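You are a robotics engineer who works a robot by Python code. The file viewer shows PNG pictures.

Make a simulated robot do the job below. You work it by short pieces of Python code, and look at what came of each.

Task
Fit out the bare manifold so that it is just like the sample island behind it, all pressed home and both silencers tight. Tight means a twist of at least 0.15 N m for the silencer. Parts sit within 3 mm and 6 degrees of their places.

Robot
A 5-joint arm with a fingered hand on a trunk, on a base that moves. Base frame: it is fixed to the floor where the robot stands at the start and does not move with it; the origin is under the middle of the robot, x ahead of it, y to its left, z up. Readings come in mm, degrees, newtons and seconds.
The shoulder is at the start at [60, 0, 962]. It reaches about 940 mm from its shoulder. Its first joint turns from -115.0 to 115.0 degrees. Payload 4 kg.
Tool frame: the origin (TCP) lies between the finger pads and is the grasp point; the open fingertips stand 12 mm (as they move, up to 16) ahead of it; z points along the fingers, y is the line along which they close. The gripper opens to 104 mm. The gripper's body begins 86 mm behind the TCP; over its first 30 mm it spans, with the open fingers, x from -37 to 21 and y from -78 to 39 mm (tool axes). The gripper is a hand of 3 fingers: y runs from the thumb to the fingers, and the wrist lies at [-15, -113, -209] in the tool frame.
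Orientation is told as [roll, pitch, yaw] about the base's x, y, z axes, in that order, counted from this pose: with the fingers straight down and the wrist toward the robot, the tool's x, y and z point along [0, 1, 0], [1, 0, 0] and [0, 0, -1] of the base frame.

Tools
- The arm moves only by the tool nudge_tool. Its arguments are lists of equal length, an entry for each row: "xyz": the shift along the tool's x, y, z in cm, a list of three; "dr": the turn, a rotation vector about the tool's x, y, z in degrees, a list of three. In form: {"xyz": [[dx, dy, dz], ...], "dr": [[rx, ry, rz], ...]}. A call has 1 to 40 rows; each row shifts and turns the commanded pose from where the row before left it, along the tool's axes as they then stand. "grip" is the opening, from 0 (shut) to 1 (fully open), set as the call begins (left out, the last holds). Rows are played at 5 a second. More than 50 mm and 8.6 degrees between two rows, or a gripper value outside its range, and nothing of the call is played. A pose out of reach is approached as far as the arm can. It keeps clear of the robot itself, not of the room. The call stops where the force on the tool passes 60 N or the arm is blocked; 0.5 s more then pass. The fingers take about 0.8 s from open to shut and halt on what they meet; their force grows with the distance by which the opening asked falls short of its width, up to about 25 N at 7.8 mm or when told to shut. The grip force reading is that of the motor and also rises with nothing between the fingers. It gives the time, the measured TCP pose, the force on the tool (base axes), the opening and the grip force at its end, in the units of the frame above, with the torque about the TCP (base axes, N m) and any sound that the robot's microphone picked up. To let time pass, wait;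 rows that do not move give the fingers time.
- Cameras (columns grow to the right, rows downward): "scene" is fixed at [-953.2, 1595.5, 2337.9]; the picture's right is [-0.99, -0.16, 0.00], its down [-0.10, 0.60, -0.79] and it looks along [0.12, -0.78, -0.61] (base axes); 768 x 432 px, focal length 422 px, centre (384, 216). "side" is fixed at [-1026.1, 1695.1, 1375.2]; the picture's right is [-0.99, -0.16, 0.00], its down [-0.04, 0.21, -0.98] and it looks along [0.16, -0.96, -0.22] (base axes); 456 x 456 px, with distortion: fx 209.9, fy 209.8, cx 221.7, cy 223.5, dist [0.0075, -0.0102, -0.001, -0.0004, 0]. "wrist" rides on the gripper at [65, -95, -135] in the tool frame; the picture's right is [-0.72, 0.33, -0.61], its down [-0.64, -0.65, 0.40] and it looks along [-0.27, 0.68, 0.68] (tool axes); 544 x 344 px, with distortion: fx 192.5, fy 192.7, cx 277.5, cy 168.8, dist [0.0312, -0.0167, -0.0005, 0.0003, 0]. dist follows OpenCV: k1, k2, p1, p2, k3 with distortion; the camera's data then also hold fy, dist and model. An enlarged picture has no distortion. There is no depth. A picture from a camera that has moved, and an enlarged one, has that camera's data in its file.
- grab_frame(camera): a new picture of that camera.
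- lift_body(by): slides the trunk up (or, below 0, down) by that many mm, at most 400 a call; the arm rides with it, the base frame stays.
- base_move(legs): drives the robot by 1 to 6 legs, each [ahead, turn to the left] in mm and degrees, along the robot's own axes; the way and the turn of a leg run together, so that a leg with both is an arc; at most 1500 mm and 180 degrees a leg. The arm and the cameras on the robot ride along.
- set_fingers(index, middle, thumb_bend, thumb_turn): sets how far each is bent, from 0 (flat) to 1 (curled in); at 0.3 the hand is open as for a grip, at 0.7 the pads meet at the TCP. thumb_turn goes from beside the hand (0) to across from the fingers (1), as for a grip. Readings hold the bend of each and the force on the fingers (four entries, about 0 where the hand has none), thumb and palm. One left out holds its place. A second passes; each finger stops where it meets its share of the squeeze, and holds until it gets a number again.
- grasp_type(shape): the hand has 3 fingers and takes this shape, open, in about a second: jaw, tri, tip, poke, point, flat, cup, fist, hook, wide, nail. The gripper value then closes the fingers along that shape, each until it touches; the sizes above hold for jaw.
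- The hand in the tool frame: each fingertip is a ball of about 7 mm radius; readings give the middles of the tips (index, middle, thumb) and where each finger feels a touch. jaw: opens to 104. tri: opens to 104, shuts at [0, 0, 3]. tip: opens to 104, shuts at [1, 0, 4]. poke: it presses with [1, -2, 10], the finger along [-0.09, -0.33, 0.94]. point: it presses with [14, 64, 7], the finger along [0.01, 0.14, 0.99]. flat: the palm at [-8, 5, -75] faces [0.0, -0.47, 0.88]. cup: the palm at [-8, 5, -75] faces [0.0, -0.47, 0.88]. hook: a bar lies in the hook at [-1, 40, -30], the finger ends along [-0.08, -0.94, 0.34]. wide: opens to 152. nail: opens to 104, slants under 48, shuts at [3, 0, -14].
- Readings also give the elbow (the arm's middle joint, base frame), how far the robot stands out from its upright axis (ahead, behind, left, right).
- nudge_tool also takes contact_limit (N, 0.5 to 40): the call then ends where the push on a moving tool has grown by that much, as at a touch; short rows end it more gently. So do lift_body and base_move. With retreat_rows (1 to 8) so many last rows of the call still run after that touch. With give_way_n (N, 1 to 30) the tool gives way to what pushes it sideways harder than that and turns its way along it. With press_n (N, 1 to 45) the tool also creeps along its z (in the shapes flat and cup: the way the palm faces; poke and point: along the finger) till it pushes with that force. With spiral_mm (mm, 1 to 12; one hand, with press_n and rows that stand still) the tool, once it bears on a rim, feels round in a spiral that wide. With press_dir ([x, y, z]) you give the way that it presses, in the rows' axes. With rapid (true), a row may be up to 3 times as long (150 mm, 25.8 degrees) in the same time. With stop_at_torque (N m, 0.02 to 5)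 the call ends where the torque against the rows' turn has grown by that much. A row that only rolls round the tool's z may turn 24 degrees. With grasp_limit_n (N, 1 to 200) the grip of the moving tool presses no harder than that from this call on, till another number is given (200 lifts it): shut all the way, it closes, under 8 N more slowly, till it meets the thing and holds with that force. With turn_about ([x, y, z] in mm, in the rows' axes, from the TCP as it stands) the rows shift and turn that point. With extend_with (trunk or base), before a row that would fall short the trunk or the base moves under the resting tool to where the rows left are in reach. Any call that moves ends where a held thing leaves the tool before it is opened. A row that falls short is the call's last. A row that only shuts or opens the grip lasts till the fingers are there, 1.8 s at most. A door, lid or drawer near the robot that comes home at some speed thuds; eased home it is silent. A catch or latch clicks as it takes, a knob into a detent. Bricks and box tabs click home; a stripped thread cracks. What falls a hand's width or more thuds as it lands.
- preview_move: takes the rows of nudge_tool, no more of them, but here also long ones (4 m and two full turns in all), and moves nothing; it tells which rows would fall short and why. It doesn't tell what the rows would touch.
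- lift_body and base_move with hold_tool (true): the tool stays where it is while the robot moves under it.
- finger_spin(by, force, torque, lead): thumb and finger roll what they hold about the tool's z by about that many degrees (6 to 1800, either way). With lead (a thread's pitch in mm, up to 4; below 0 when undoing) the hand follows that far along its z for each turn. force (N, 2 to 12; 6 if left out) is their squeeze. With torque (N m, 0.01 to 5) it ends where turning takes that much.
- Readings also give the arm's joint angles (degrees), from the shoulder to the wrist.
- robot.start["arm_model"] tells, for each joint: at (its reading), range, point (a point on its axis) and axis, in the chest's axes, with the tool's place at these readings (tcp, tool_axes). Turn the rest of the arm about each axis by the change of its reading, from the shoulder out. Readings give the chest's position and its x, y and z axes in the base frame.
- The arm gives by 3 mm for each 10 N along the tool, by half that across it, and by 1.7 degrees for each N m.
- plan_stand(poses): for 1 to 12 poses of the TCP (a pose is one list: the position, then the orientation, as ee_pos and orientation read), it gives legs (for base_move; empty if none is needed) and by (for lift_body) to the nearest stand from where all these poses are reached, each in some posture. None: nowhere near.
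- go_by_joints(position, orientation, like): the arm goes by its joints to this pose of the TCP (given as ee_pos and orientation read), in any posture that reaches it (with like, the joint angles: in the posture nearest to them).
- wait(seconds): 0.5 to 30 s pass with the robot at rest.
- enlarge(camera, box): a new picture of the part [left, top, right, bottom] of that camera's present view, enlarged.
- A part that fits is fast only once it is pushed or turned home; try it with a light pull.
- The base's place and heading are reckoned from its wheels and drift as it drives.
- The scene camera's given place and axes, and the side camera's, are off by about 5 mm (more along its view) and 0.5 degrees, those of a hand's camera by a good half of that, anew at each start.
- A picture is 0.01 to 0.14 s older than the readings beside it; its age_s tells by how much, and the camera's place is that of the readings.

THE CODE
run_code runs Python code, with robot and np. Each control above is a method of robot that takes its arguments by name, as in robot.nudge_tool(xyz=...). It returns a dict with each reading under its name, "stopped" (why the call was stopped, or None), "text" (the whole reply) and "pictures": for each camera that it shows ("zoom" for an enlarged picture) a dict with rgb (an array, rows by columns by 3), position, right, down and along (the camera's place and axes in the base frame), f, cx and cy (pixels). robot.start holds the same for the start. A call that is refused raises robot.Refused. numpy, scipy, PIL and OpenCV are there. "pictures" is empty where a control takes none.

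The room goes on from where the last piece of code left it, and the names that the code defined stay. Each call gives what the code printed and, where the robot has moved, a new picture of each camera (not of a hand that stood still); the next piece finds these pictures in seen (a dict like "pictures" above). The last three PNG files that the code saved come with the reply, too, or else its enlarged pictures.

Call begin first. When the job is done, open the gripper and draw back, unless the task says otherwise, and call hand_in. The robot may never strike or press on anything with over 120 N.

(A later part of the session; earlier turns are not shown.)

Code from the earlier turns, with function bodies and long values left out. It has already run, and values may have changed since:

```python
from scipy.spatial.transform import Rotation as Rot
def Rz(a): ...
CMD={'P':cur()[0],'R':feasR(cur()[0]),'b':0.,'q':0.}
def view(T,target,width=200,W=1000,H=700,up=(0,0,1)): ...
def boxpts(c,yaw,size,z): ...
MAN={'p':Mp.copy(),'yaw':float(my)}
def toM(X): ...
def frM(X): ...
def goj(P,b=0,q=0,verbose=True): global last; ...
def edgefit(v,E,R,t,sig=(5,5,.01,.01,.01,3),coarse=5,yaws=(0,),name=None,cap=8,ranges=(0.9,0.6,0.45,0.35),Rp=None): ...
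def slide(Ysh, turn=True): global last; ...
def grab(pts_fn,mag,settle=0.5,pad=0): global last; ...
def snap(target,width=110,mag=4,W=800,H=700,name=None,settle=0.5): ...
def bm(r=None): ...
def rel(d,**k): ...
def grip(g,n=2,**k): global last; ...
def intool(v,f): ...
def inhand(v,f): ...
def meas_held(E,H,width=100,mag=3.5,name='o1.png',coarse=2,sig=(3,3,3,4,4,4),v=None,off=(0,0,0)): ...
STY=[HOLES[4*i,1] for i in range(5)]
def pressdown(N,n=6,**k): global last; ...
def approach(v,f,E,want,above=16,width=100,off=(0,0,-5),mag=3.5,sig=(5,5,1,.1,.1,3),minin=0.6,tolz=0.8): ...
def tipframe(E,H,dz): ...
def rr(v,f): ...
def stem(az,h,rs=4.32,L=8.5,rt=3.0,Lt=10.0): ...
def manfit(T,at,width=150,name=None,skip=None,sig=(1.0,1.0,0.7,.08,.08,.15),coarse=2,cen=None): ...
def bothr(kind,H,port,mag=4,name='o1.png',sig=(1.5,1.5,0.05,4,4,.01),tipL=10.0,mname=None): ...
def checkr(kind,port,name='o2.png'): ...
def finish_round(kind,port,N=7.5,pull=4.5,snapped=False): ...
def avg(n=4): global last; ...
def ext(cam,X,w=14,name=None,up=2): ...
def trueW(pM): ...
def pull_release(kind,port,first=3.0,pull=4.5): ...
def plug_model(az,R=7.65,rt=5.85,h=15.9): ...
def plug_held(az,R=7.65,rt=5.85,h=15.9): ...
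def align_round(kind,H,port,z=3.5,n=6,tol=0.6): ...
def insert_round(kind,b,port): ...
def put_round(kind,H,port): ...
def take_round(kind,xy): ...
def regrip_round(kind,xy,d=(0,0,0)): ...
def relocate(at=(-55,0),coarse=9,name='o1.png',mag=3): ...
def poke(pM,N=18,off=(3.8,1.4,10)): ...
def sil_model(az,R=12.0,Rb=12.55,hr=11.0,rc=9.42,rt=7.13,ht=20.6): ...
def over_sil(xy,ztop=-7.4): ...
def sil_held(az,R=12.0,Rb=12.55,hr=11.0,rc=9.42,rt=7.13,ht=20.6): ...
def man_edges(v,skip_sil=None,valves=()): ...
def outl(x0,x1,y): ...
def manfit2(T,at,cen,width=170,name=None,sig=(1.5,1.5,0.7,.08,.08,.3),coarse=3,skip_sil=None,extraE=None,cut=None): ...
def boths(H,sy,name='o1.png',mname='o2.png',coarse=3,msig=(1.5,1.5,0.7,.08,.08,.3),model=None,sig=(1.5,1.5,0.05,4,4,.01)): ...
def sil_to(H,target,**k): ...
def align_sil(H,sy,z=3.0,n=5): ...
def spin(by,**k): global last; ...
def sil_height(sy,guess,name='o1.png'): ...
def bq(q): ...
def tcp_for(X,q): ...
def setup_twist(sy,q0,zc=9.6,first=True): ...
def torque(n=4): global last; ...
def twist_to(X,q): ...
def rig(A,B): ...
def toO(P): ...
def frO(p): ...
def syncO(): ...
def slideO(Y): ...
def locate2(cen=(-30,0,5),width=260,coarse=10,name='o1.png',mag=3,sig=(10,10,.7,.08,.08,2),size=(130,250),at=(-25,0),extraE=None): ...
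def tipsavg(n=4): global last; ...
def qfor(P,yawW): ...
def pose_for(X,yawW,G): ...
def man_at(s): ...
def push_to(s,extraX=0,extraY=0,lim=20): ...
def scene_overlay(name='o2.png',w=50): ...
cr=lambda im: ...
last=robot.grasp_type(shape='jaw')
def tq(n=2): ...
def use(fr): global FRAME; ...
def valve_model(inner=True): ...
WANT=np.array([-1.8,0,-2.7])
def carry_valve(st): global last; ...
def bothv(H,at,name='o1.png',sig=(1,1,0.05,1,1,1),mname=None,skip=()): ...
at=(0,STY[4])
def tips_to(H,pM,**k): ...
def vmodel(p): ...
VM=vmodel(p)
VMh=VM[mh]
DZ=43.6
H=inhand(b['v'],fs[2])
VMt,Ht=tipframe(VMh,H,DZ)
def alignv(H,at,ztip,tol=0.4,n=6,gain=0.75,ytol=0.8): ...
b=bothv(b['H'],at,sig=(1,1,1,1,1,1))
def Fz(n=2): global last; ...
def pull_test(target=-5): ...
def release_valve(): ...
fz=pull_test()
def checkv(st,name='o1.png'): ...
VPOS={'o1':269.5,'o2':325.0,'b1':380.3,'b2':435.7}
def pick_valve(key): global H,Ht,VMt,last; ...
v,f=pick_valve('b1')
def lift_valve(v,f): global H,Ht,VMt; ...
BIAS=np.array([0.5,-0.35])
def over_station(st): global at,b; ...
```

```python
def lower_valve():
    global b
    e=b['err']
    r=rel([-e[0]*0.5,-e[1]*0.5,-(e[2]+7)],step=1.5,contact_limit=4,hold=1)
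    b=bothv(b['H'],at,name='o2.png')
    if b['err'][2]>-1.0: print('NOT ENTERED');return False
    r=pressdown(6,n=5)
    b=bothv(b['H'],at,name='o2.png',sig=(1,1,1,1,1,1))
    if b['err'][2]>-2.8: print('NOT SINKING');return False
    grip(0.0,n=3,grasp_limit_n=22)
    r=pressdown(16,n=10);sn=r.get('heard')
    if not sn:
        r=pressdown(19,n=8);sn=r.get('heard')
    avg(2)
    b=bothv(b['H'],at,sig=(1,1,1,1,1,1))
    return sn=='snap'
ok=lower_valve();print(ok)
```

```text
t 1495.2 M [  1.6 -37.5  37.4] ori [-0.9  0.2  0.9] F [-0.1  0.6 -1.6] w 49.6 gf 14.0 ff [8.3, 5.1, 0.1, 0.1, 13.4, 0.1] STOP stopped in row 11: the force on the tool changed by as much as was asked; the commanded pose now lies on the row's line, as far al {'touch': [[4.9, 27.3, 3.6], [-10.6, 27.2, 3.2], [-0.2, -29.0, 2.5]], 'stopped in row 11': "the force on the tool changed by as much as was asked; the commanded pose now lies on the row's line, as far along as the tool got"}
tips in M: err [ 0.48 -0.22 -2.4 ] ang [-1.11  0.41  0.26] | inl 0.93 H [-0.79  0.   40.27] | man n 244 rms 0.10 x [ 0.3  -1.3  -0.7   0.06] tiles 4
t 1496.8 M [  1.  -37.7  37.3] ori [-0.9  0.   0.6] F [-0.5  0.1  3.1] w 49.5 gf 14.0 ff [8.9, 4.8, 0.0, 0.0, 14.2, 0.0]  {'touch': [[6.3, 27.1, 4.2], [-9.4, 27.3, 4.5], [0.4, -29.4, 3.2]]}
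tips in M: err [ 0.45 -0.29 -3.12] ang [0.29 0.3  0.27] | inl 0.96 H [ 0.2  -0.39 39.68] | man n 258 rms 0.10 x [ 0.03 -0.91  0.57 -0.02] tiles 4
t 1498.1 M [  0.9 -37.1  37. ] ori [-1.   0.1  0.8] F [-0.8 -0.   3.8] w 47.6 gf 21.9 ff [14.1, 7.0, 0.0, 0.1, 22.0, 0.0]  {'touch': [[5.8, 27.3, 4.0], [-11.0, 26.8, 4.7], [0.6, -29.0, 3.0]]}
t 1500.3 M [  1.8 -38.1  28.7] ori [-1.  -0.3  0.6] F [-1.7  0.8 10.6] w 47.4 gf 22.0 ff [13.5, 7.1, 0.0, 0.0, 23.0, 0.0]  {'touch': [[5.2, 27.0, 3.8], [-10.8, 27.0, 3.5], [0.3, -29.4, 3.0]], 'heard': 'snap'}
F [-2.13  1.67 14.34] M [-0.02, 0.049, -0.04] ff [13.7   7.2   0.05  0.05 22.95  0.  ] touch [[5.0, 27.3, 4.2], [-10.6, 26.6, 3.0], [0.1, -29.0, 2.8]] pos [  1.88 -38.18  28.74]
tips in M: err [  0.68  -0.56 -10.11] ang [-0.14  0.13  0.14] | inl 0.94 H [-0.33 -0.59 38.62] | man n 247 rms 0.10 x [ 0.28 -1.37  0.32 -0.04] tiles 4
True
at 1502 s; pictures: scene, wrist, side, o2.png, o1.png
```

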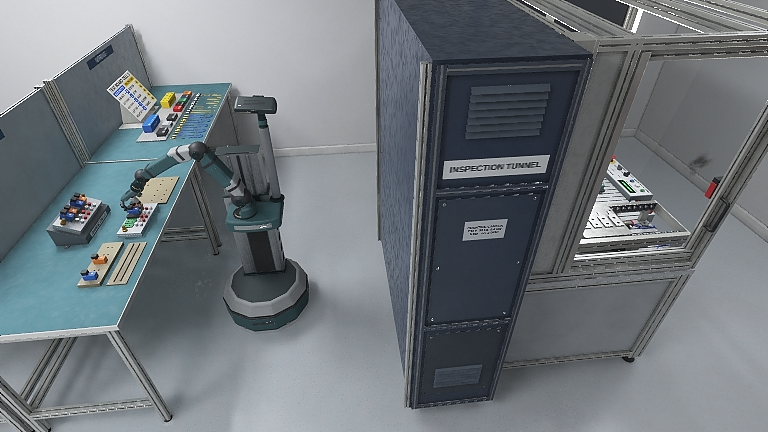

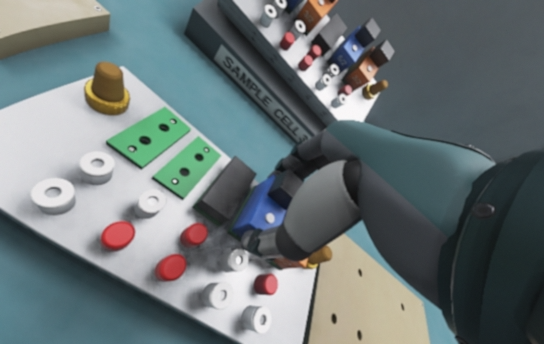

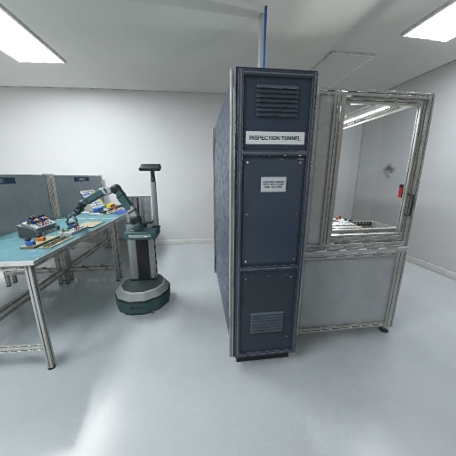

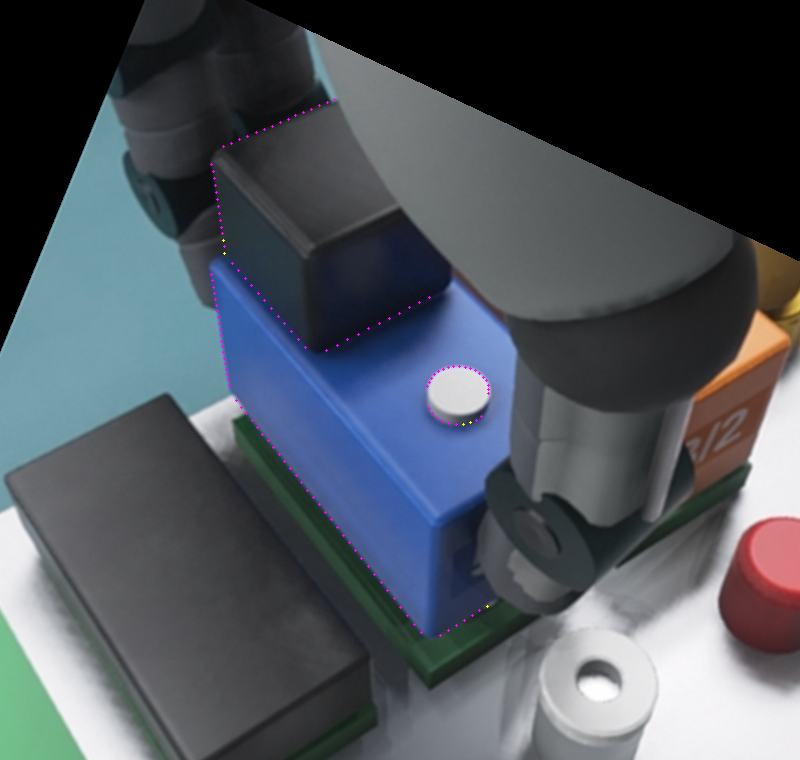

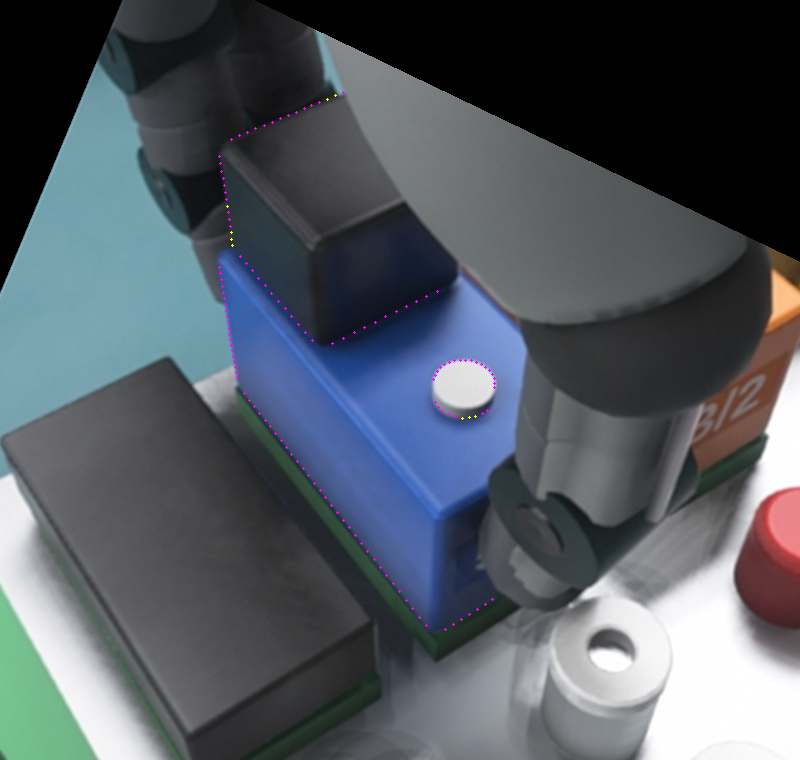

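```python
def release_valve():
    r=rel([0,0,-1.2],hold=1,verbose=False)
    grip(0.585,n=3,grasp_limit_n=200)
    r=rel([0,0,45],step=5,contact_limit=4);assert not r['stopped']
fz=pull_test();assert fz<-4
release_valve()
goj(frM([0,STY[3]+1,95]),0,0,verbose=False)
checkv(4,name='o2.png')
v,f=pick_valve('o2')
```

```text
up 3.5 Fz 8.2 z 29.1 
  up 3.5 Fz 2.9 z 29.4 
  up 2.1 Fz 0.6 z 29.7 
  up 1.5 Fz -2.3 z 29.9 
  up 0.7 Fz -5.2 z 30.1 
t 1509.7 M [  1.5 -37.2  30.5] ori [-1.   0.1  0.8] F [-0.2  0.5 -1.2] w 62.1 gf 0.0 ff [0.0, 0.0, 0.0, 0.0, 0.1, 0.1]  
t 1511.9 M [  3.3 -36.7  75. ] ori [-1.   0.2  0.8] F [-0.2  0.6 -0.5] w 62.3 gf 0.1 ff [0.1, 0.1, 0.1, 0.0, 0.0, 0.1]  
valve 4 err [ 0.25 -0.05 -0.75] ang [-0.96 -1.32 -0.55] inl 0.56 man n 243
t 1514.5 M [ -7.5 -51.5 120.7] ori [-0.1  0.1 -2.2] F [0.3 0.2 0.2] w 77.8 gf 0.1 ff [0.0, 0.0, 0.0, 0.0, 0.0, 0.1]  
slide -> (array([-605.23,  242.34]), array([-606.1 ,  302.33]), np.float64(90.82927708410213)) None
[ 37.76 321.1   16.23] 0.8532110091743119 (array([-4.15,  1.82, 52.33]), np.float64(-0.6314350066460435))
0.84 (array([ 0.24,  0.28, 12.49]), np.float64(-0.41837045835322684))
t 1521.8 M [ 38.6 322.8  12.1] ori [-0.1  0.3  0.5] F [-0.3 -0.2 -0.2] w 77.8 gf 0.0 ff [0.0, 0.0, 0.0, 0.0, 0.0, 0.1]  
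0.66 (array([-1.56, -0.66, -4.24]), np.float64(-0.3841721587701876))
0.68 (array([-1.52, -0.77, -3.32]), np.float64(-0.41014512456125374))
at 1523 s; pictures: scene, wrist, side, o2.png, o3.png, o1.png
```

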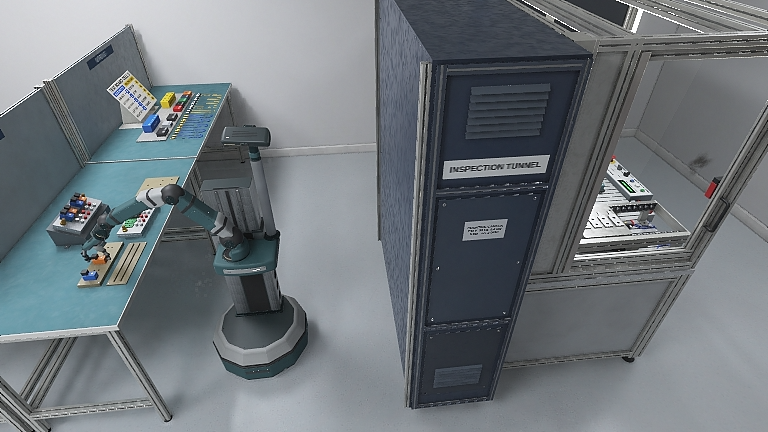

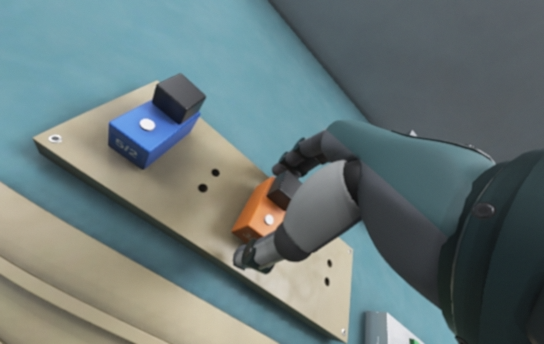

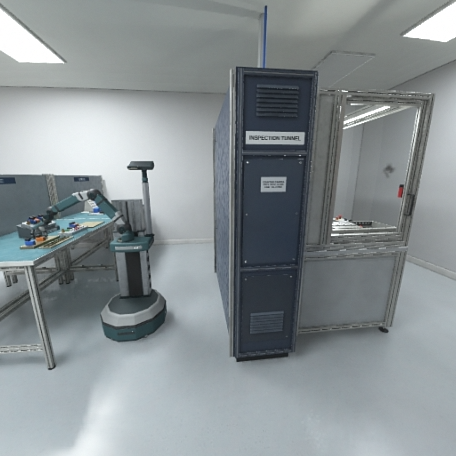

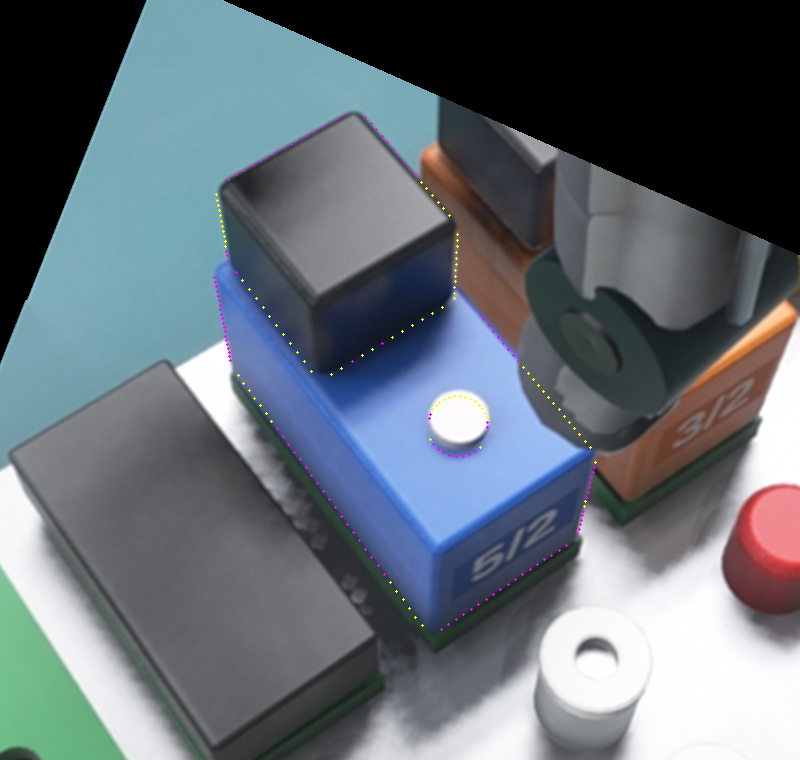

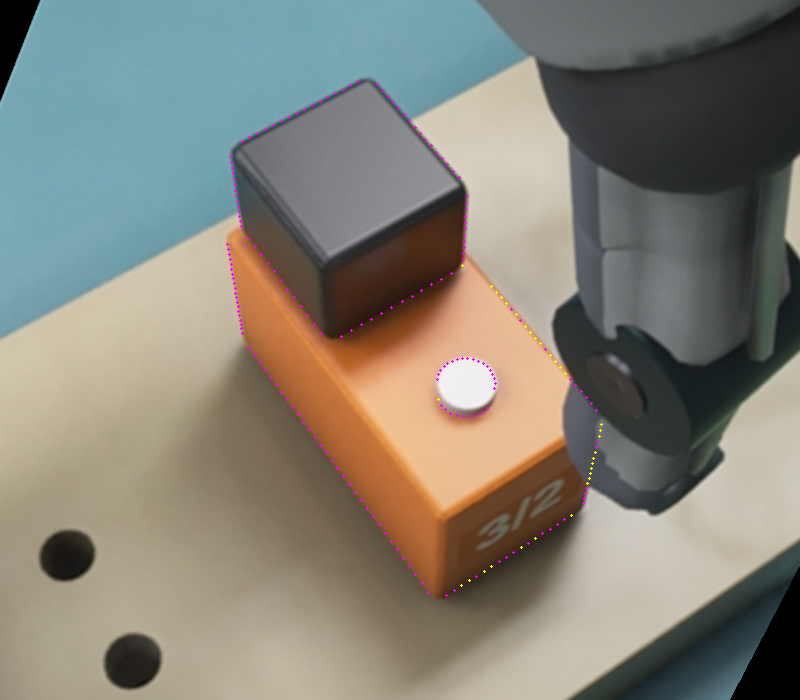

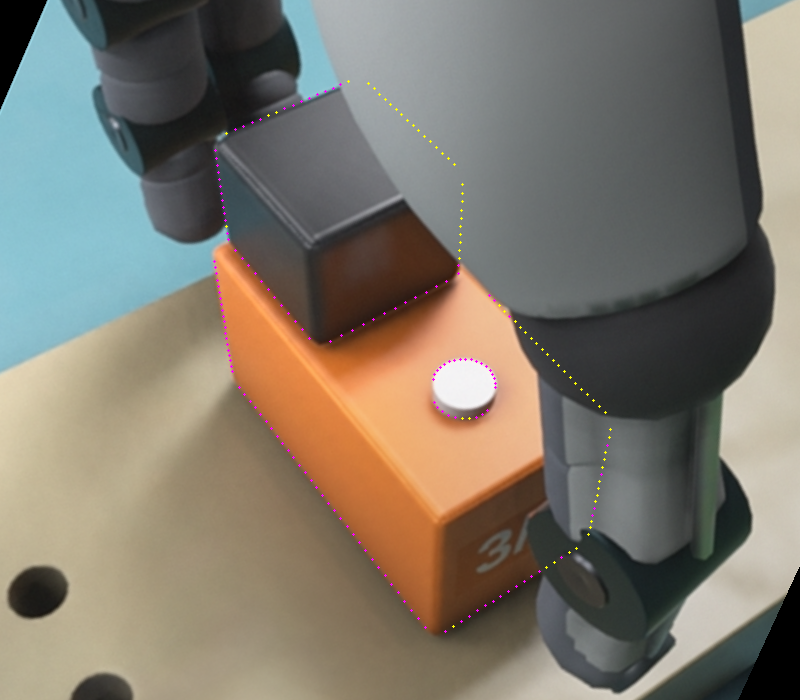

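```python
lift_valve(v,f)
over_station(2)
```

```text
t 1526.1 M [ 38.5 323.6  13.7] ori [-0.1  0.3  0.5] F [-0.  -0.1 -0.2] w 50.0 gf 14.2 ff [8.1, 5.6, 0.0, 0.0, 13.6, 0.0]  {'touch': [[5.6, 25.9, 4.0], [-11.3, 25.9, 3.9], [0.1, -29.1, 2.9]]}
held t [-1.9  -0.4  -3.33] ang [ 0.05 -0.11 -0.32] inl 0.92 rms 0.08 sd [0.07 0.05 0.05 0.13 0.21 0.13]
t 1528.0 M [ 37.4 323.5  33. ] ori [-0.1  0.3  0.5] F [ 0.3 -0.1 -1.1] w 50.0 gf 13.2 ff [8.1, 5.6, 0.0, 0.0, 13.7, 0.1]  {'touch': [[5.3, 26.2, 4.1], [-10.3, 26.9, 3.7], [0.0, -29.7, 3.0]]}
t 1529.3 M [ 36.7 323.   78.2] ori [-0.1  0.3  0.5] F [ 0.7 -0.2 -0.1] w 48.5 gf 13.6 ff [8.0, 5.3, 0.0, 0.1, 13.2, 0.1]  {'touch': [[6.4, 25.7, 4.2], [-11.2, 27.0, 3.9], [-1.1, -30.4, 3.3]]}
held t [-2.26 -0.73 -3.32] ang [-0.76 -0.04  1.58] inl 0.96 rms 0.07 sd [0.06 0.05 0.05 0.14 0.23 0.12]
slide -> (array([-595.29,  -19.05]), array([-598.13,   40.88]), np.float64(92.71148492878021)) None
t 1534.0 M [ -0.   39.9 108.6] ori [ 0.   0.2 -1.6] F [-0.1  0.1 -1.3] w 48.4 gf 13.4 ff [8.9, 5.1, 0.0, 0.1, 14.1, 0.0]  {'touch': [[6.0, 25.6, 4.5], [-11.3, 25.9, 4.0], [-0.5, -30.1, 2.5]]}
loc [ 0.71  0.28 -0.9  -0.09  0.03  0.39] 351 0.10
tips in M: err [-0.09  0.95 65.85] ang [-0.73 -0.21 -2.31] | inl 0.94 H [-2.13 -0.52 40.28] | man n 281 rms 0.11 x [-0.5   0.88  0.49 -0.01] tiles 4
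tips in M: err [-0.9   0.62 24.6 ] ang [-0.71 -0.16 -2.53] | inl 0.94 H [-2.   -0.6  40.27] | man n 333 rms 0.10 x [0.42 0.94 0.14 0.01] tiles 4
tips in M: err [-0.49 -0.04  9.14] ang [-0.93  0.34 -0.88] | inl 0.95 H [-1.3  -0.91 40.26] | man n 322 rms 0.10 x [ 0.31  0.57 -0.28 -0.16] tiles 4
tips in M: err [ 0.56 -0.54  7.69] ang [-1.3   0.46 -0.3 ] | inl 0.91 H [-1.25 -0.92 40.25] | man n 317 rms 0.10 x [-0.13  0.79 -0.59 -0.08] tiles 4
tips in M: err [-0.2   0.49  8.29] ang [-1.25  0.38 -0.29] | inl 0.91 H [-1.28 -0.94 40.25] | man n 326 rms 0.10 x [ 0.77  0.65  0.03 -0.06] tiles 4
tips in M: err [-0.13 -0.59  8.88] ang [-1.31  0.29 -0.31] | inl 0.92 H [-1.28 -0.89 40.25] | man n 321 rms 0.10 x [ 1.01  0.45  0.22 -0.06] tiles 4
tips in M: err [ 0.09 -0.63  7.95] ang [-1.28  0.4  -0.3 ] | inl 0.91 H [-1.25 -0.92 40.25] | man n 326 rms 0.10 x [ 1.33  1.23 -0.01 -0.11] tiles 4
t 1544.1 M [ 2.9 39.2 47.2] ori [-1.6  0.4  0.4] F [-0.2  0.  -0.6] w 48.5 gf 14.3 ff [8.9, 4.8, 0.0, 0.1, 13.8, 0.0]  {'touch': [[6.0, 26.2, 4.4], [-9.8, 25.8, 4.3], [-0.4, -30.7, 2.0]]}
at 1544 s; pictures: scene, wrist, side, o3.png, o2.png, o1.png
```

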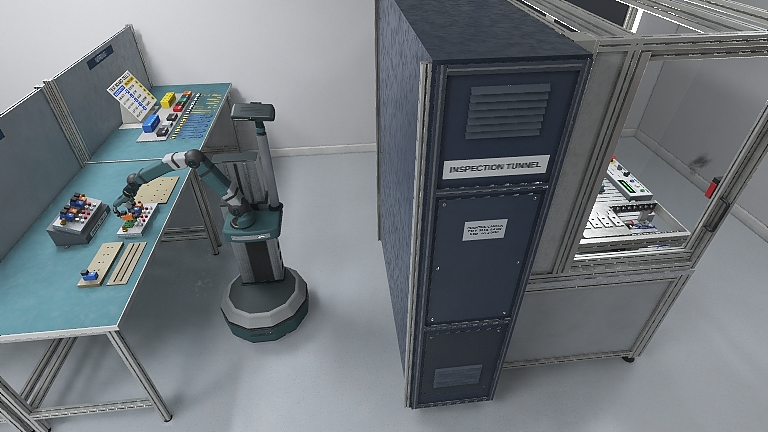

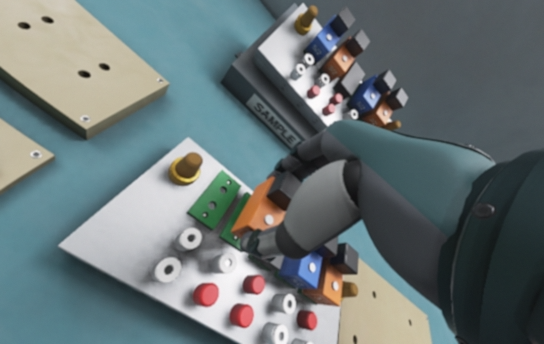

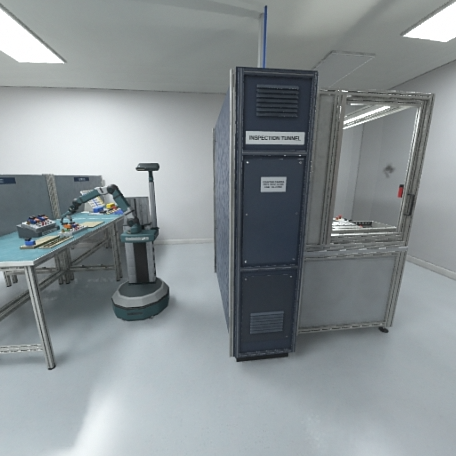

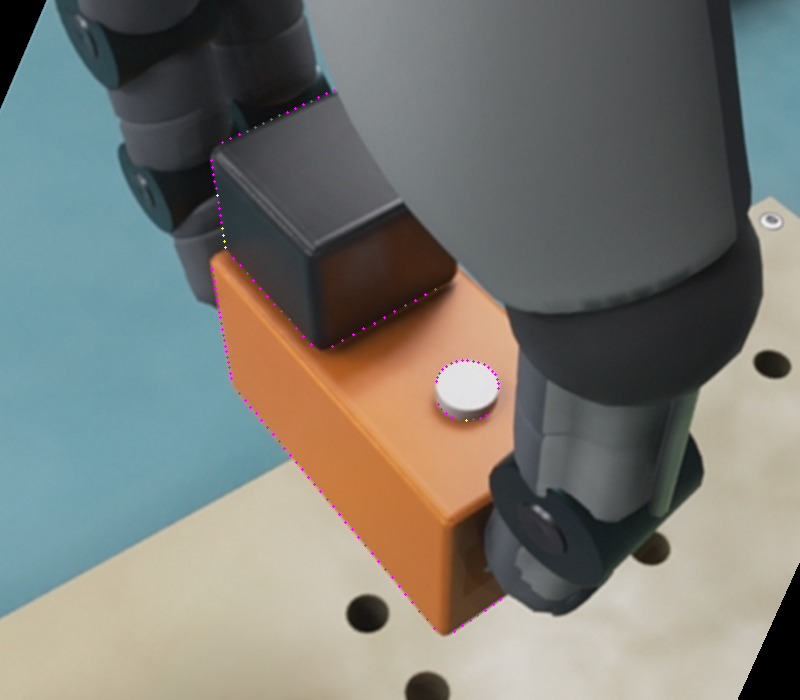

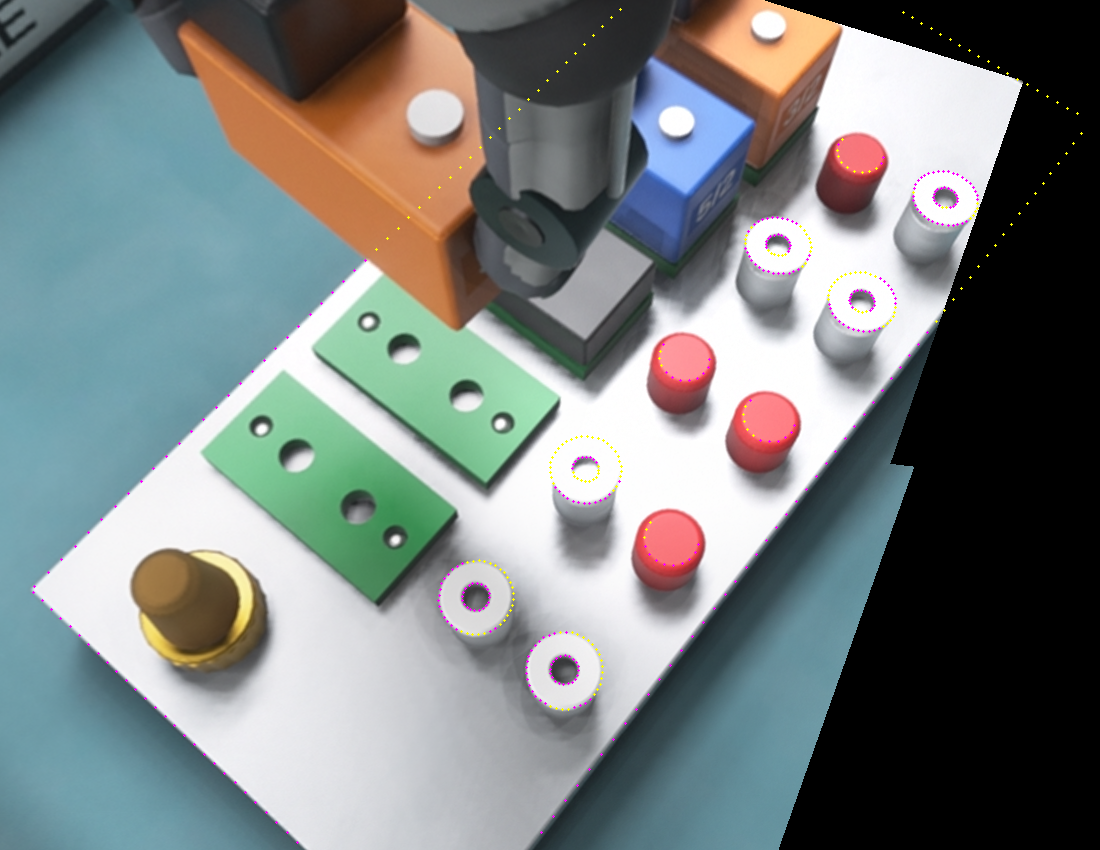

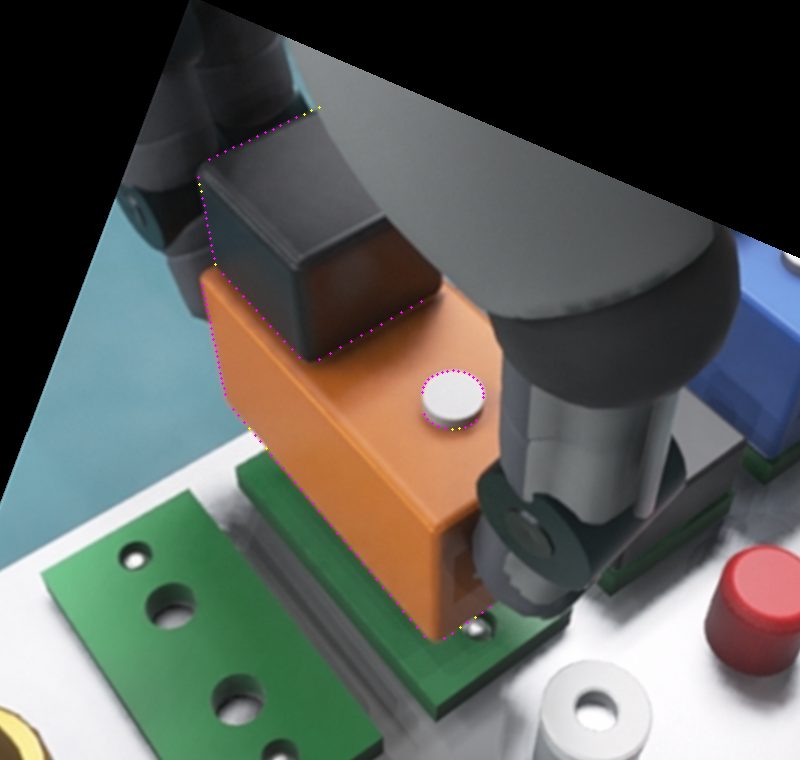

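```python
ok=lower_valve();print(ok)
```

```text
t 1546.6 M [ 1.7 40.5 38.7] ori [-1.6  0.3  0.4] F [ 0.8 -0.4 -1. ] w 48.6 gf 14.1 ff [8.9, 5.4, 0.0, 0.1, 13.9, 0.0] STOP stopped in row 10: the force on the tool changed by as much as was asked; the commanded pose now lies on the row's line, as far al {'touch': [[6.1, 26.0, 4.3], [-9.9, 26.0, 4.2], [0.2, -30.1, 3.3]], 'stopped in row 10': "the force on the tool changed by as much as was asked; the commanded pose now lies on the row's line, as far along as the tool got"}
tips in M: err [ 0.12 -0.18 -2.49] ang [-1.74  0.54 -0.22] | inl 0.93 H [-1.76 -0.98 40.26] | man n 304 rms 0.10 x [ 0.18  0.75  0.32 -0.13] tiles 4
t 1548.5 M [ 2.4 40.2 35.9] ori [-1.6  0.2  0.4] F [-0.3 -0.3  3.2] w 48.0 gf 14.1 ff [9.0, 4.9, 0.1, 0.1, 14.3, 0.0]  {'touch': [[6.4, 25.6, 3.3], [-10.0, 27.4, 4.7], [-0.1, -30.1, 3.5]]}
tips in M: err [ 0.21 -0.2  -4.1 ] ang [-1.81  0.52 -0.17] | inl 0.94 H [-1.82 -1.22 39.57] | man n 302 rms 0.10 x [ 0.15  0.28  0.01 -0.12] tiles 4
t 1549.7 M [ 2.5 40.  35.5] ori [-1.6  0.2  0.4] F [-0.3  0.2  4.8] w 46.3 gf 21.9 ff [13.8, 8.4, 0.1, 0.0, 22.0, 0.0]  {'touch': [[7.2, 26.3, 4.3], [-11.0, 25.5, 4.2], [-0.6, -29.6, 3.1]]}
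t 1551.9 M [ 2.4 39.4 28. ] ori [-1.4 -0.3  0.3] F [ 0.5 -0.4 10.9] w 46.3 gf 21.9 ff [13.5, 8.8, 0.0, 0.0, 21.7, 0.0]  {'touch': [[5.5, 26.2, 5.0], [-11.7, 26.2, 3.9], [-0.3, -29.5, 3.0]], 'heard': 'snap'}
F [ 0.56 -2.17 14.6 ] M [-0.022, 0.029, -0.03] ff [13.2   8.8   0.05  0.05 21.6   0.1 ] touch [[5.8, 25.6, 4.1], [-11.0, 26.8, 4.0], [-0.2, -30.4, 3.0]] pos [ 2.35 39.45 28.04]
tips in M: err [  0.27  -0.39 -10.1 ] ang [-1.36  0.37 -0.1 ] | inl 0.91 H [-1.83 -1.38 38.51] | man n 281 rms 0.11 x [ 0.72  0.27 -0.42 -0.09] tiles 4
True
at 1553 s; pictures: scene, wrist, side, o2.png, o1.png
```

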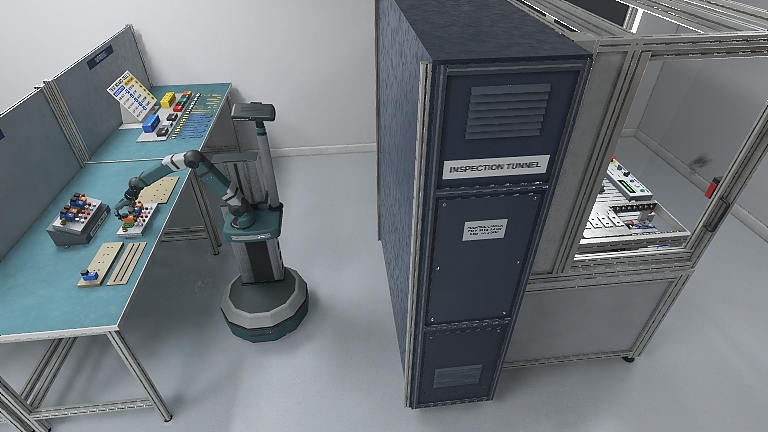

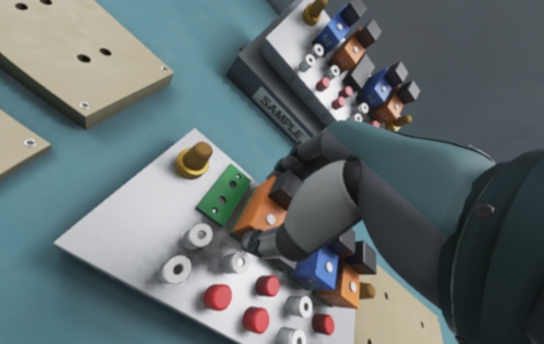

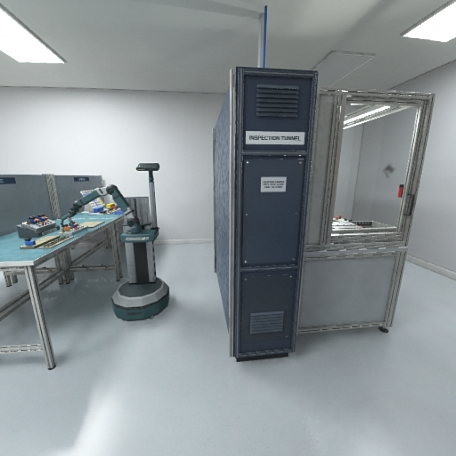

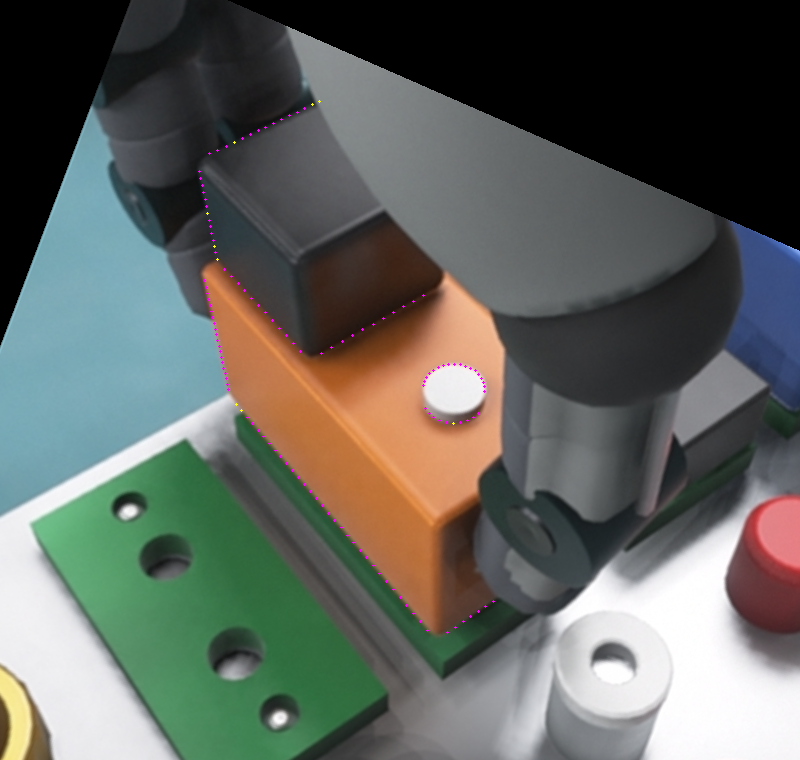

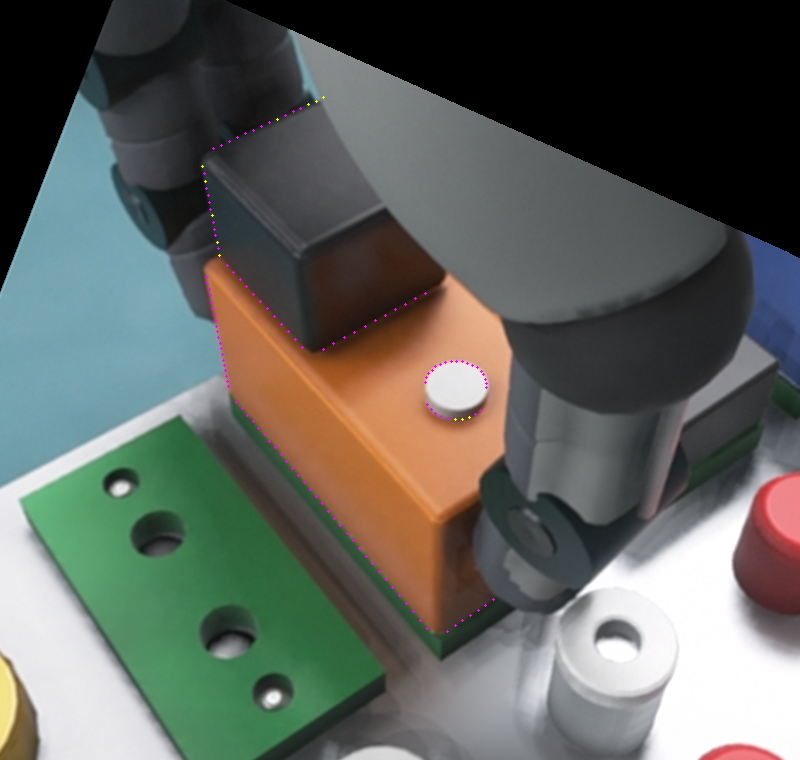

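```python
fz=pull_test();assert fz<-4
release_valve()
goj(frM([0,STY[1]+1,95]),0,0,verbose=False)
checkv(2,name='o2.png')
v,f=pick_valve('b2')
```

```text
up 3.5 Fz 8.2 z 28.4 
  up 3.5 Fz 2.5 z 28.6 
  up 2.0 Fz -0.9 z 28.9 
  up 1.1 Fz -2.6 z 29.1 
  up 0.7 Fz -3.2 z 30.1 
  up 0.7 Fz -4.4 z 30.2 
t 1562.8 M [ 2.5 39.7 30. ] ori [-1.6  0.4  0.3] F [ 0.  -0.6  0.1] w 61.8 gf 0.0 ff [0.0, 0.1, 0.0, 0.0, 0.4, 0.0]  
t 1565.1 M [ 3.5 40.4 75.2] ori [-1.6  0.3  0.3] F [-0.5 -0.9  0.8] w 61.5 gf 0.1 ff [0.0, 0.0, 0.1, 0.1, 0.0, 0.0]  
valve 2 err [ 1.07  0.23 -2.12] ang [-1.16  0.38 -0.17] inl 0.79 man n 305
t 1568.1 M [ -4.4  21.5 119.3] ori [ 0.   0.1 -4. ] F [ 0.2 -0.   0.2] w 76.9 gf 0.2 ff [0.0, 0.1, 0.0, 0.0, 0.1, 0.0]  
slide -> (array([-604.96,  362.21]), array([-605.67,  422.21]), np.float64(90.68152764089032)) None
[ 38.53 434.15  16.9 ] 0.8532110091743119 (array([-1.32,  1.38, 52.44]), np.float64(0.22942161313055465))
0.79 (array([-0.53,  0.16, 10.16]), np.float64(0.2849639892017102))
t 1575.2 M [ 38.1 435.8  14.8] ori [-0.2 -0.1 -0.1] F [0.3 0.6 0.3] w 76.9 gf 0.0 ff [0.0, 0.0, 0.1, 0.0, 0.0, 0.1]  
0.75 (array([-0.97, -0.22, -2.21]), np.float64(0.2503622844493911))
0.71 (array([-0.91, -0.35, -3.49]), np.float64(0.23858634545669233))
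at 1577 s; pictures: scene, wrist, side, o2.png, o3.png, o1.png
```

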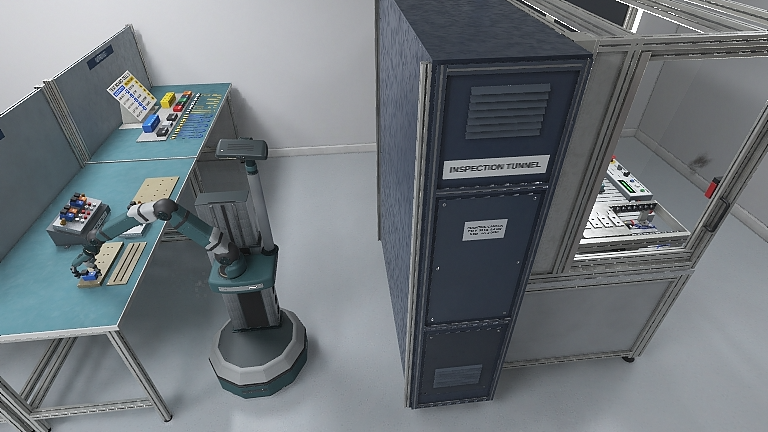

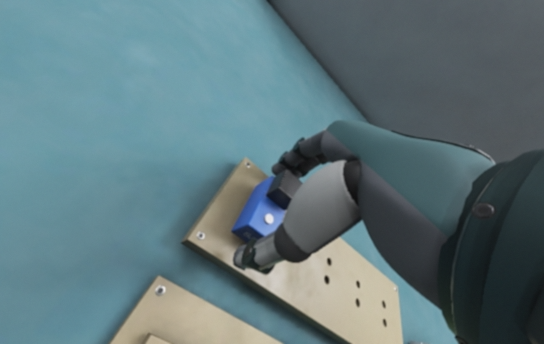

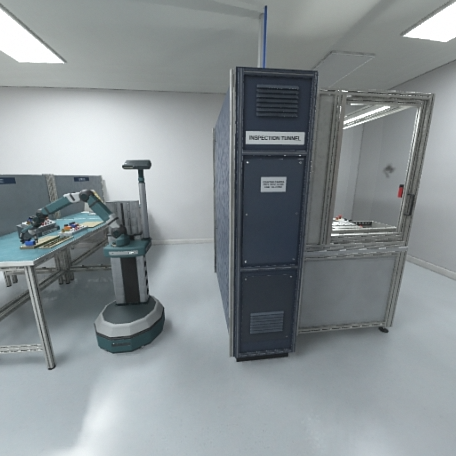

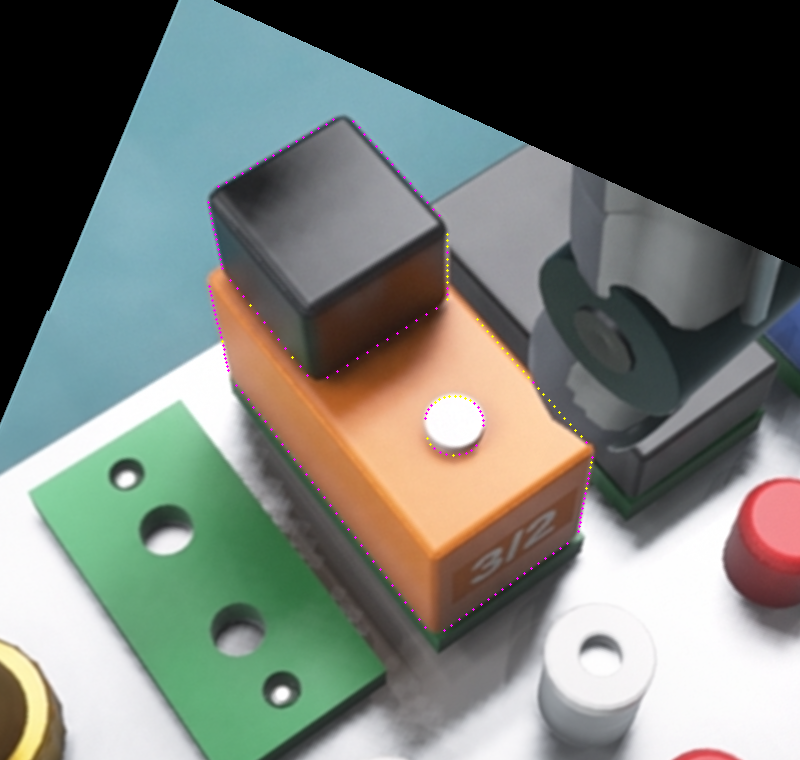

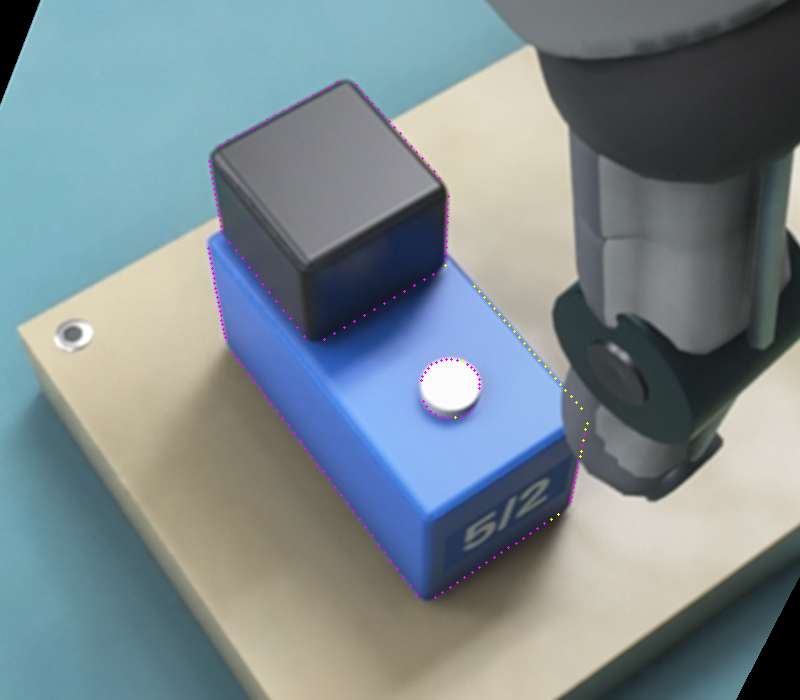

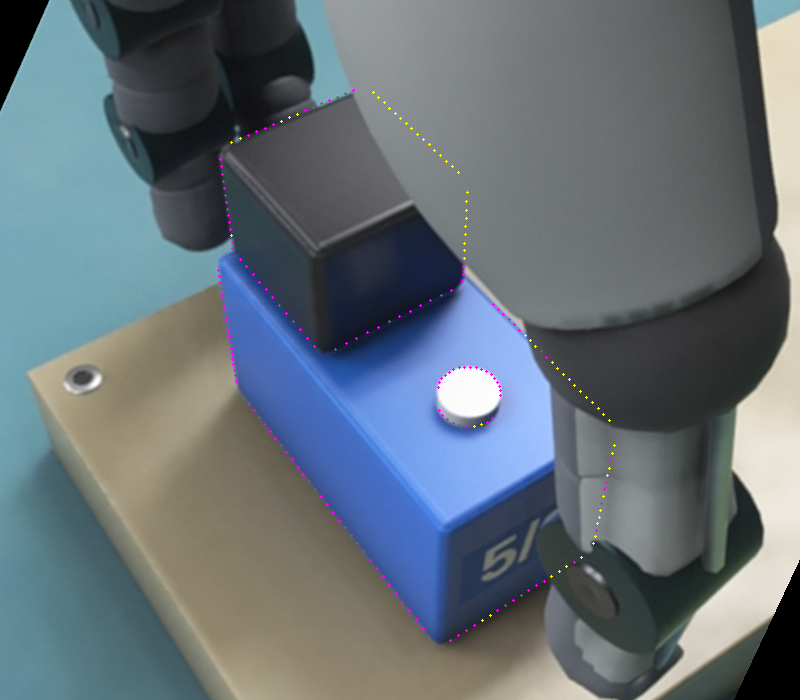

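```python
lift_valve(v,f)
over_station(1)
```

```text
t 1578.9 M [ 38.1 436.4  13.5] ori [-0.2 -0.1 -0.1] F [-0.   0.1  0.1] w 49.9 gf 13.8 ff [8.4, 5.1, 0.0, 0.0, 13.5, 0.0]  {'touch': [[5.6, 26.6, 3.7], [-11.2, 27.4, 4.2], [-0.5, -28.7, 2.9]]}
held t [-0.93  0.23 -3.5 ] ang [ 0.13  0.08 -0.25] inl 0.96 rms 0.07 sd [0.07 0.05 0.05 0.13 0.2  0.13]
t 1580.8 M [ 38.2 437.   35.3] ori [-0.2 -0.1 -0.1] F [-0.6 -0.1 -0.8] w 50.0 gf 13.6 ff [8.6, 5.2, 0.0, 0.1, 13.6, 0.0]  {'touch': [[5.8, 26.7, 4.2], [-11.2, 26.4, 3.5], [0.4, -28.8, 3.4]]}
t 1582.3 M [ 37.1 435.9  79.7] ori [-0.2  0.  -0.1] F [ 0.3 -0.8 -1.1] w 50.0 gf 14.3 ff [8.7, 5.1, 0.0, 0.0, 13.6, 0.1]  {'touch': [[5.5, 26.8, 4.2], [-10.8, 27.6, 3.6], [-0.2, -29.2, 2.7]]}
held t [-1.06  0.19 -3.49] ang [ 0.69 -0.03 -0.17] inl 0.94 rms 0.07 sd [0.06 0.05 0.05 0.14 0.24 0.13]
slide -> (array([-594.62,    7.92]), array([-597.67,   67.84]), np.float64(92.90847155741109)) None
t 1587.4 M [  0.7  73.6 111.7] ori [-0.2  0.1 -0.6] F [ 0.4 -0.9 -0.8] w 49.9 gf 14.0 ff [8.4, 5.6, 0.1, 0.1, 13.8, 0.0]  {'touch': [[5.9, 26.7, 3.7], [-11.4, 27.1, 3.3], [0.8, -28.8, 2.9]]}
loc [2.89 6.23 0.15 0.03 0.07 0.44] 348 0.11
tips in M: err [-0.19 -1.15 65.67] ang [ 0.7  -0.13 -0.84] | inl 0.94 H [-0.21  0.12 40.1 ] | man n 226 rms 0.11 x [ 0.13  0.59  0.16 -0.02] tiles 4
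tips in M: err [-0.84  0.08 24.97] ang [ 0.59 -0.14 -0.64] | inl 0.91 H [-0.18  0.14 40.09] | man n 210 rms 0.10 x [-0.68 -0.14  0.18 -0.05] tiles 4
tips in M: err [ 0.06  0.09 10.08] ang [ 0.37  0.19 -0.32] | inl 0.94 H [ 0.05 -0.08 40.08] | man n 230 rms 0.10 x [ 0.24 -0.53  0.52  0.07] tiles 4
tips in M: err [ 0.48 -0.01  8.95] ang [ 0.33  0.18 -0.33] | inl 0.91 H [ 0.03 -0.05 40.08] | man n 226 rms 0.11 x [-0.46 -0.55 -0.26  0.09] tiles 4
tips in M: err [ 0.67 -0.1   8.25] ang [ 0.38  0.17 -0.31] | inl 0.93 H [ 0.05 -0.02 40.09] | man n 189 rms 0.12 x [-0.52 -0.48 -0.06  0.07] tiles 4
tips in M: err [-0.16  0.02  8.89] ang [ 0.38  0.11 -0.3 ] | inl 0.93 H [ 0.06  0.01 40.09] | man n 209 rms 0.12 x [-0.33 -0.29  0.38  0.04] tiles 4
t 1596.5 M [ 0.  72.9 49.3] ori [-0.6  0.2 -0. ] F [ 0.4  0.1 -0.9] w 49.9 gf 13.7 ff [8.4, 5.3, 0.1, 0.1, 13.8, 0.0]  {'touch': [[5.7, 27.8, 3.9], [-10.3, 27.5, 4.0], [1.5, -29.0, 2.9]]}
at 1597 s; pictures: scene, wrist, side, o3.png, o2.png, o1.png
```

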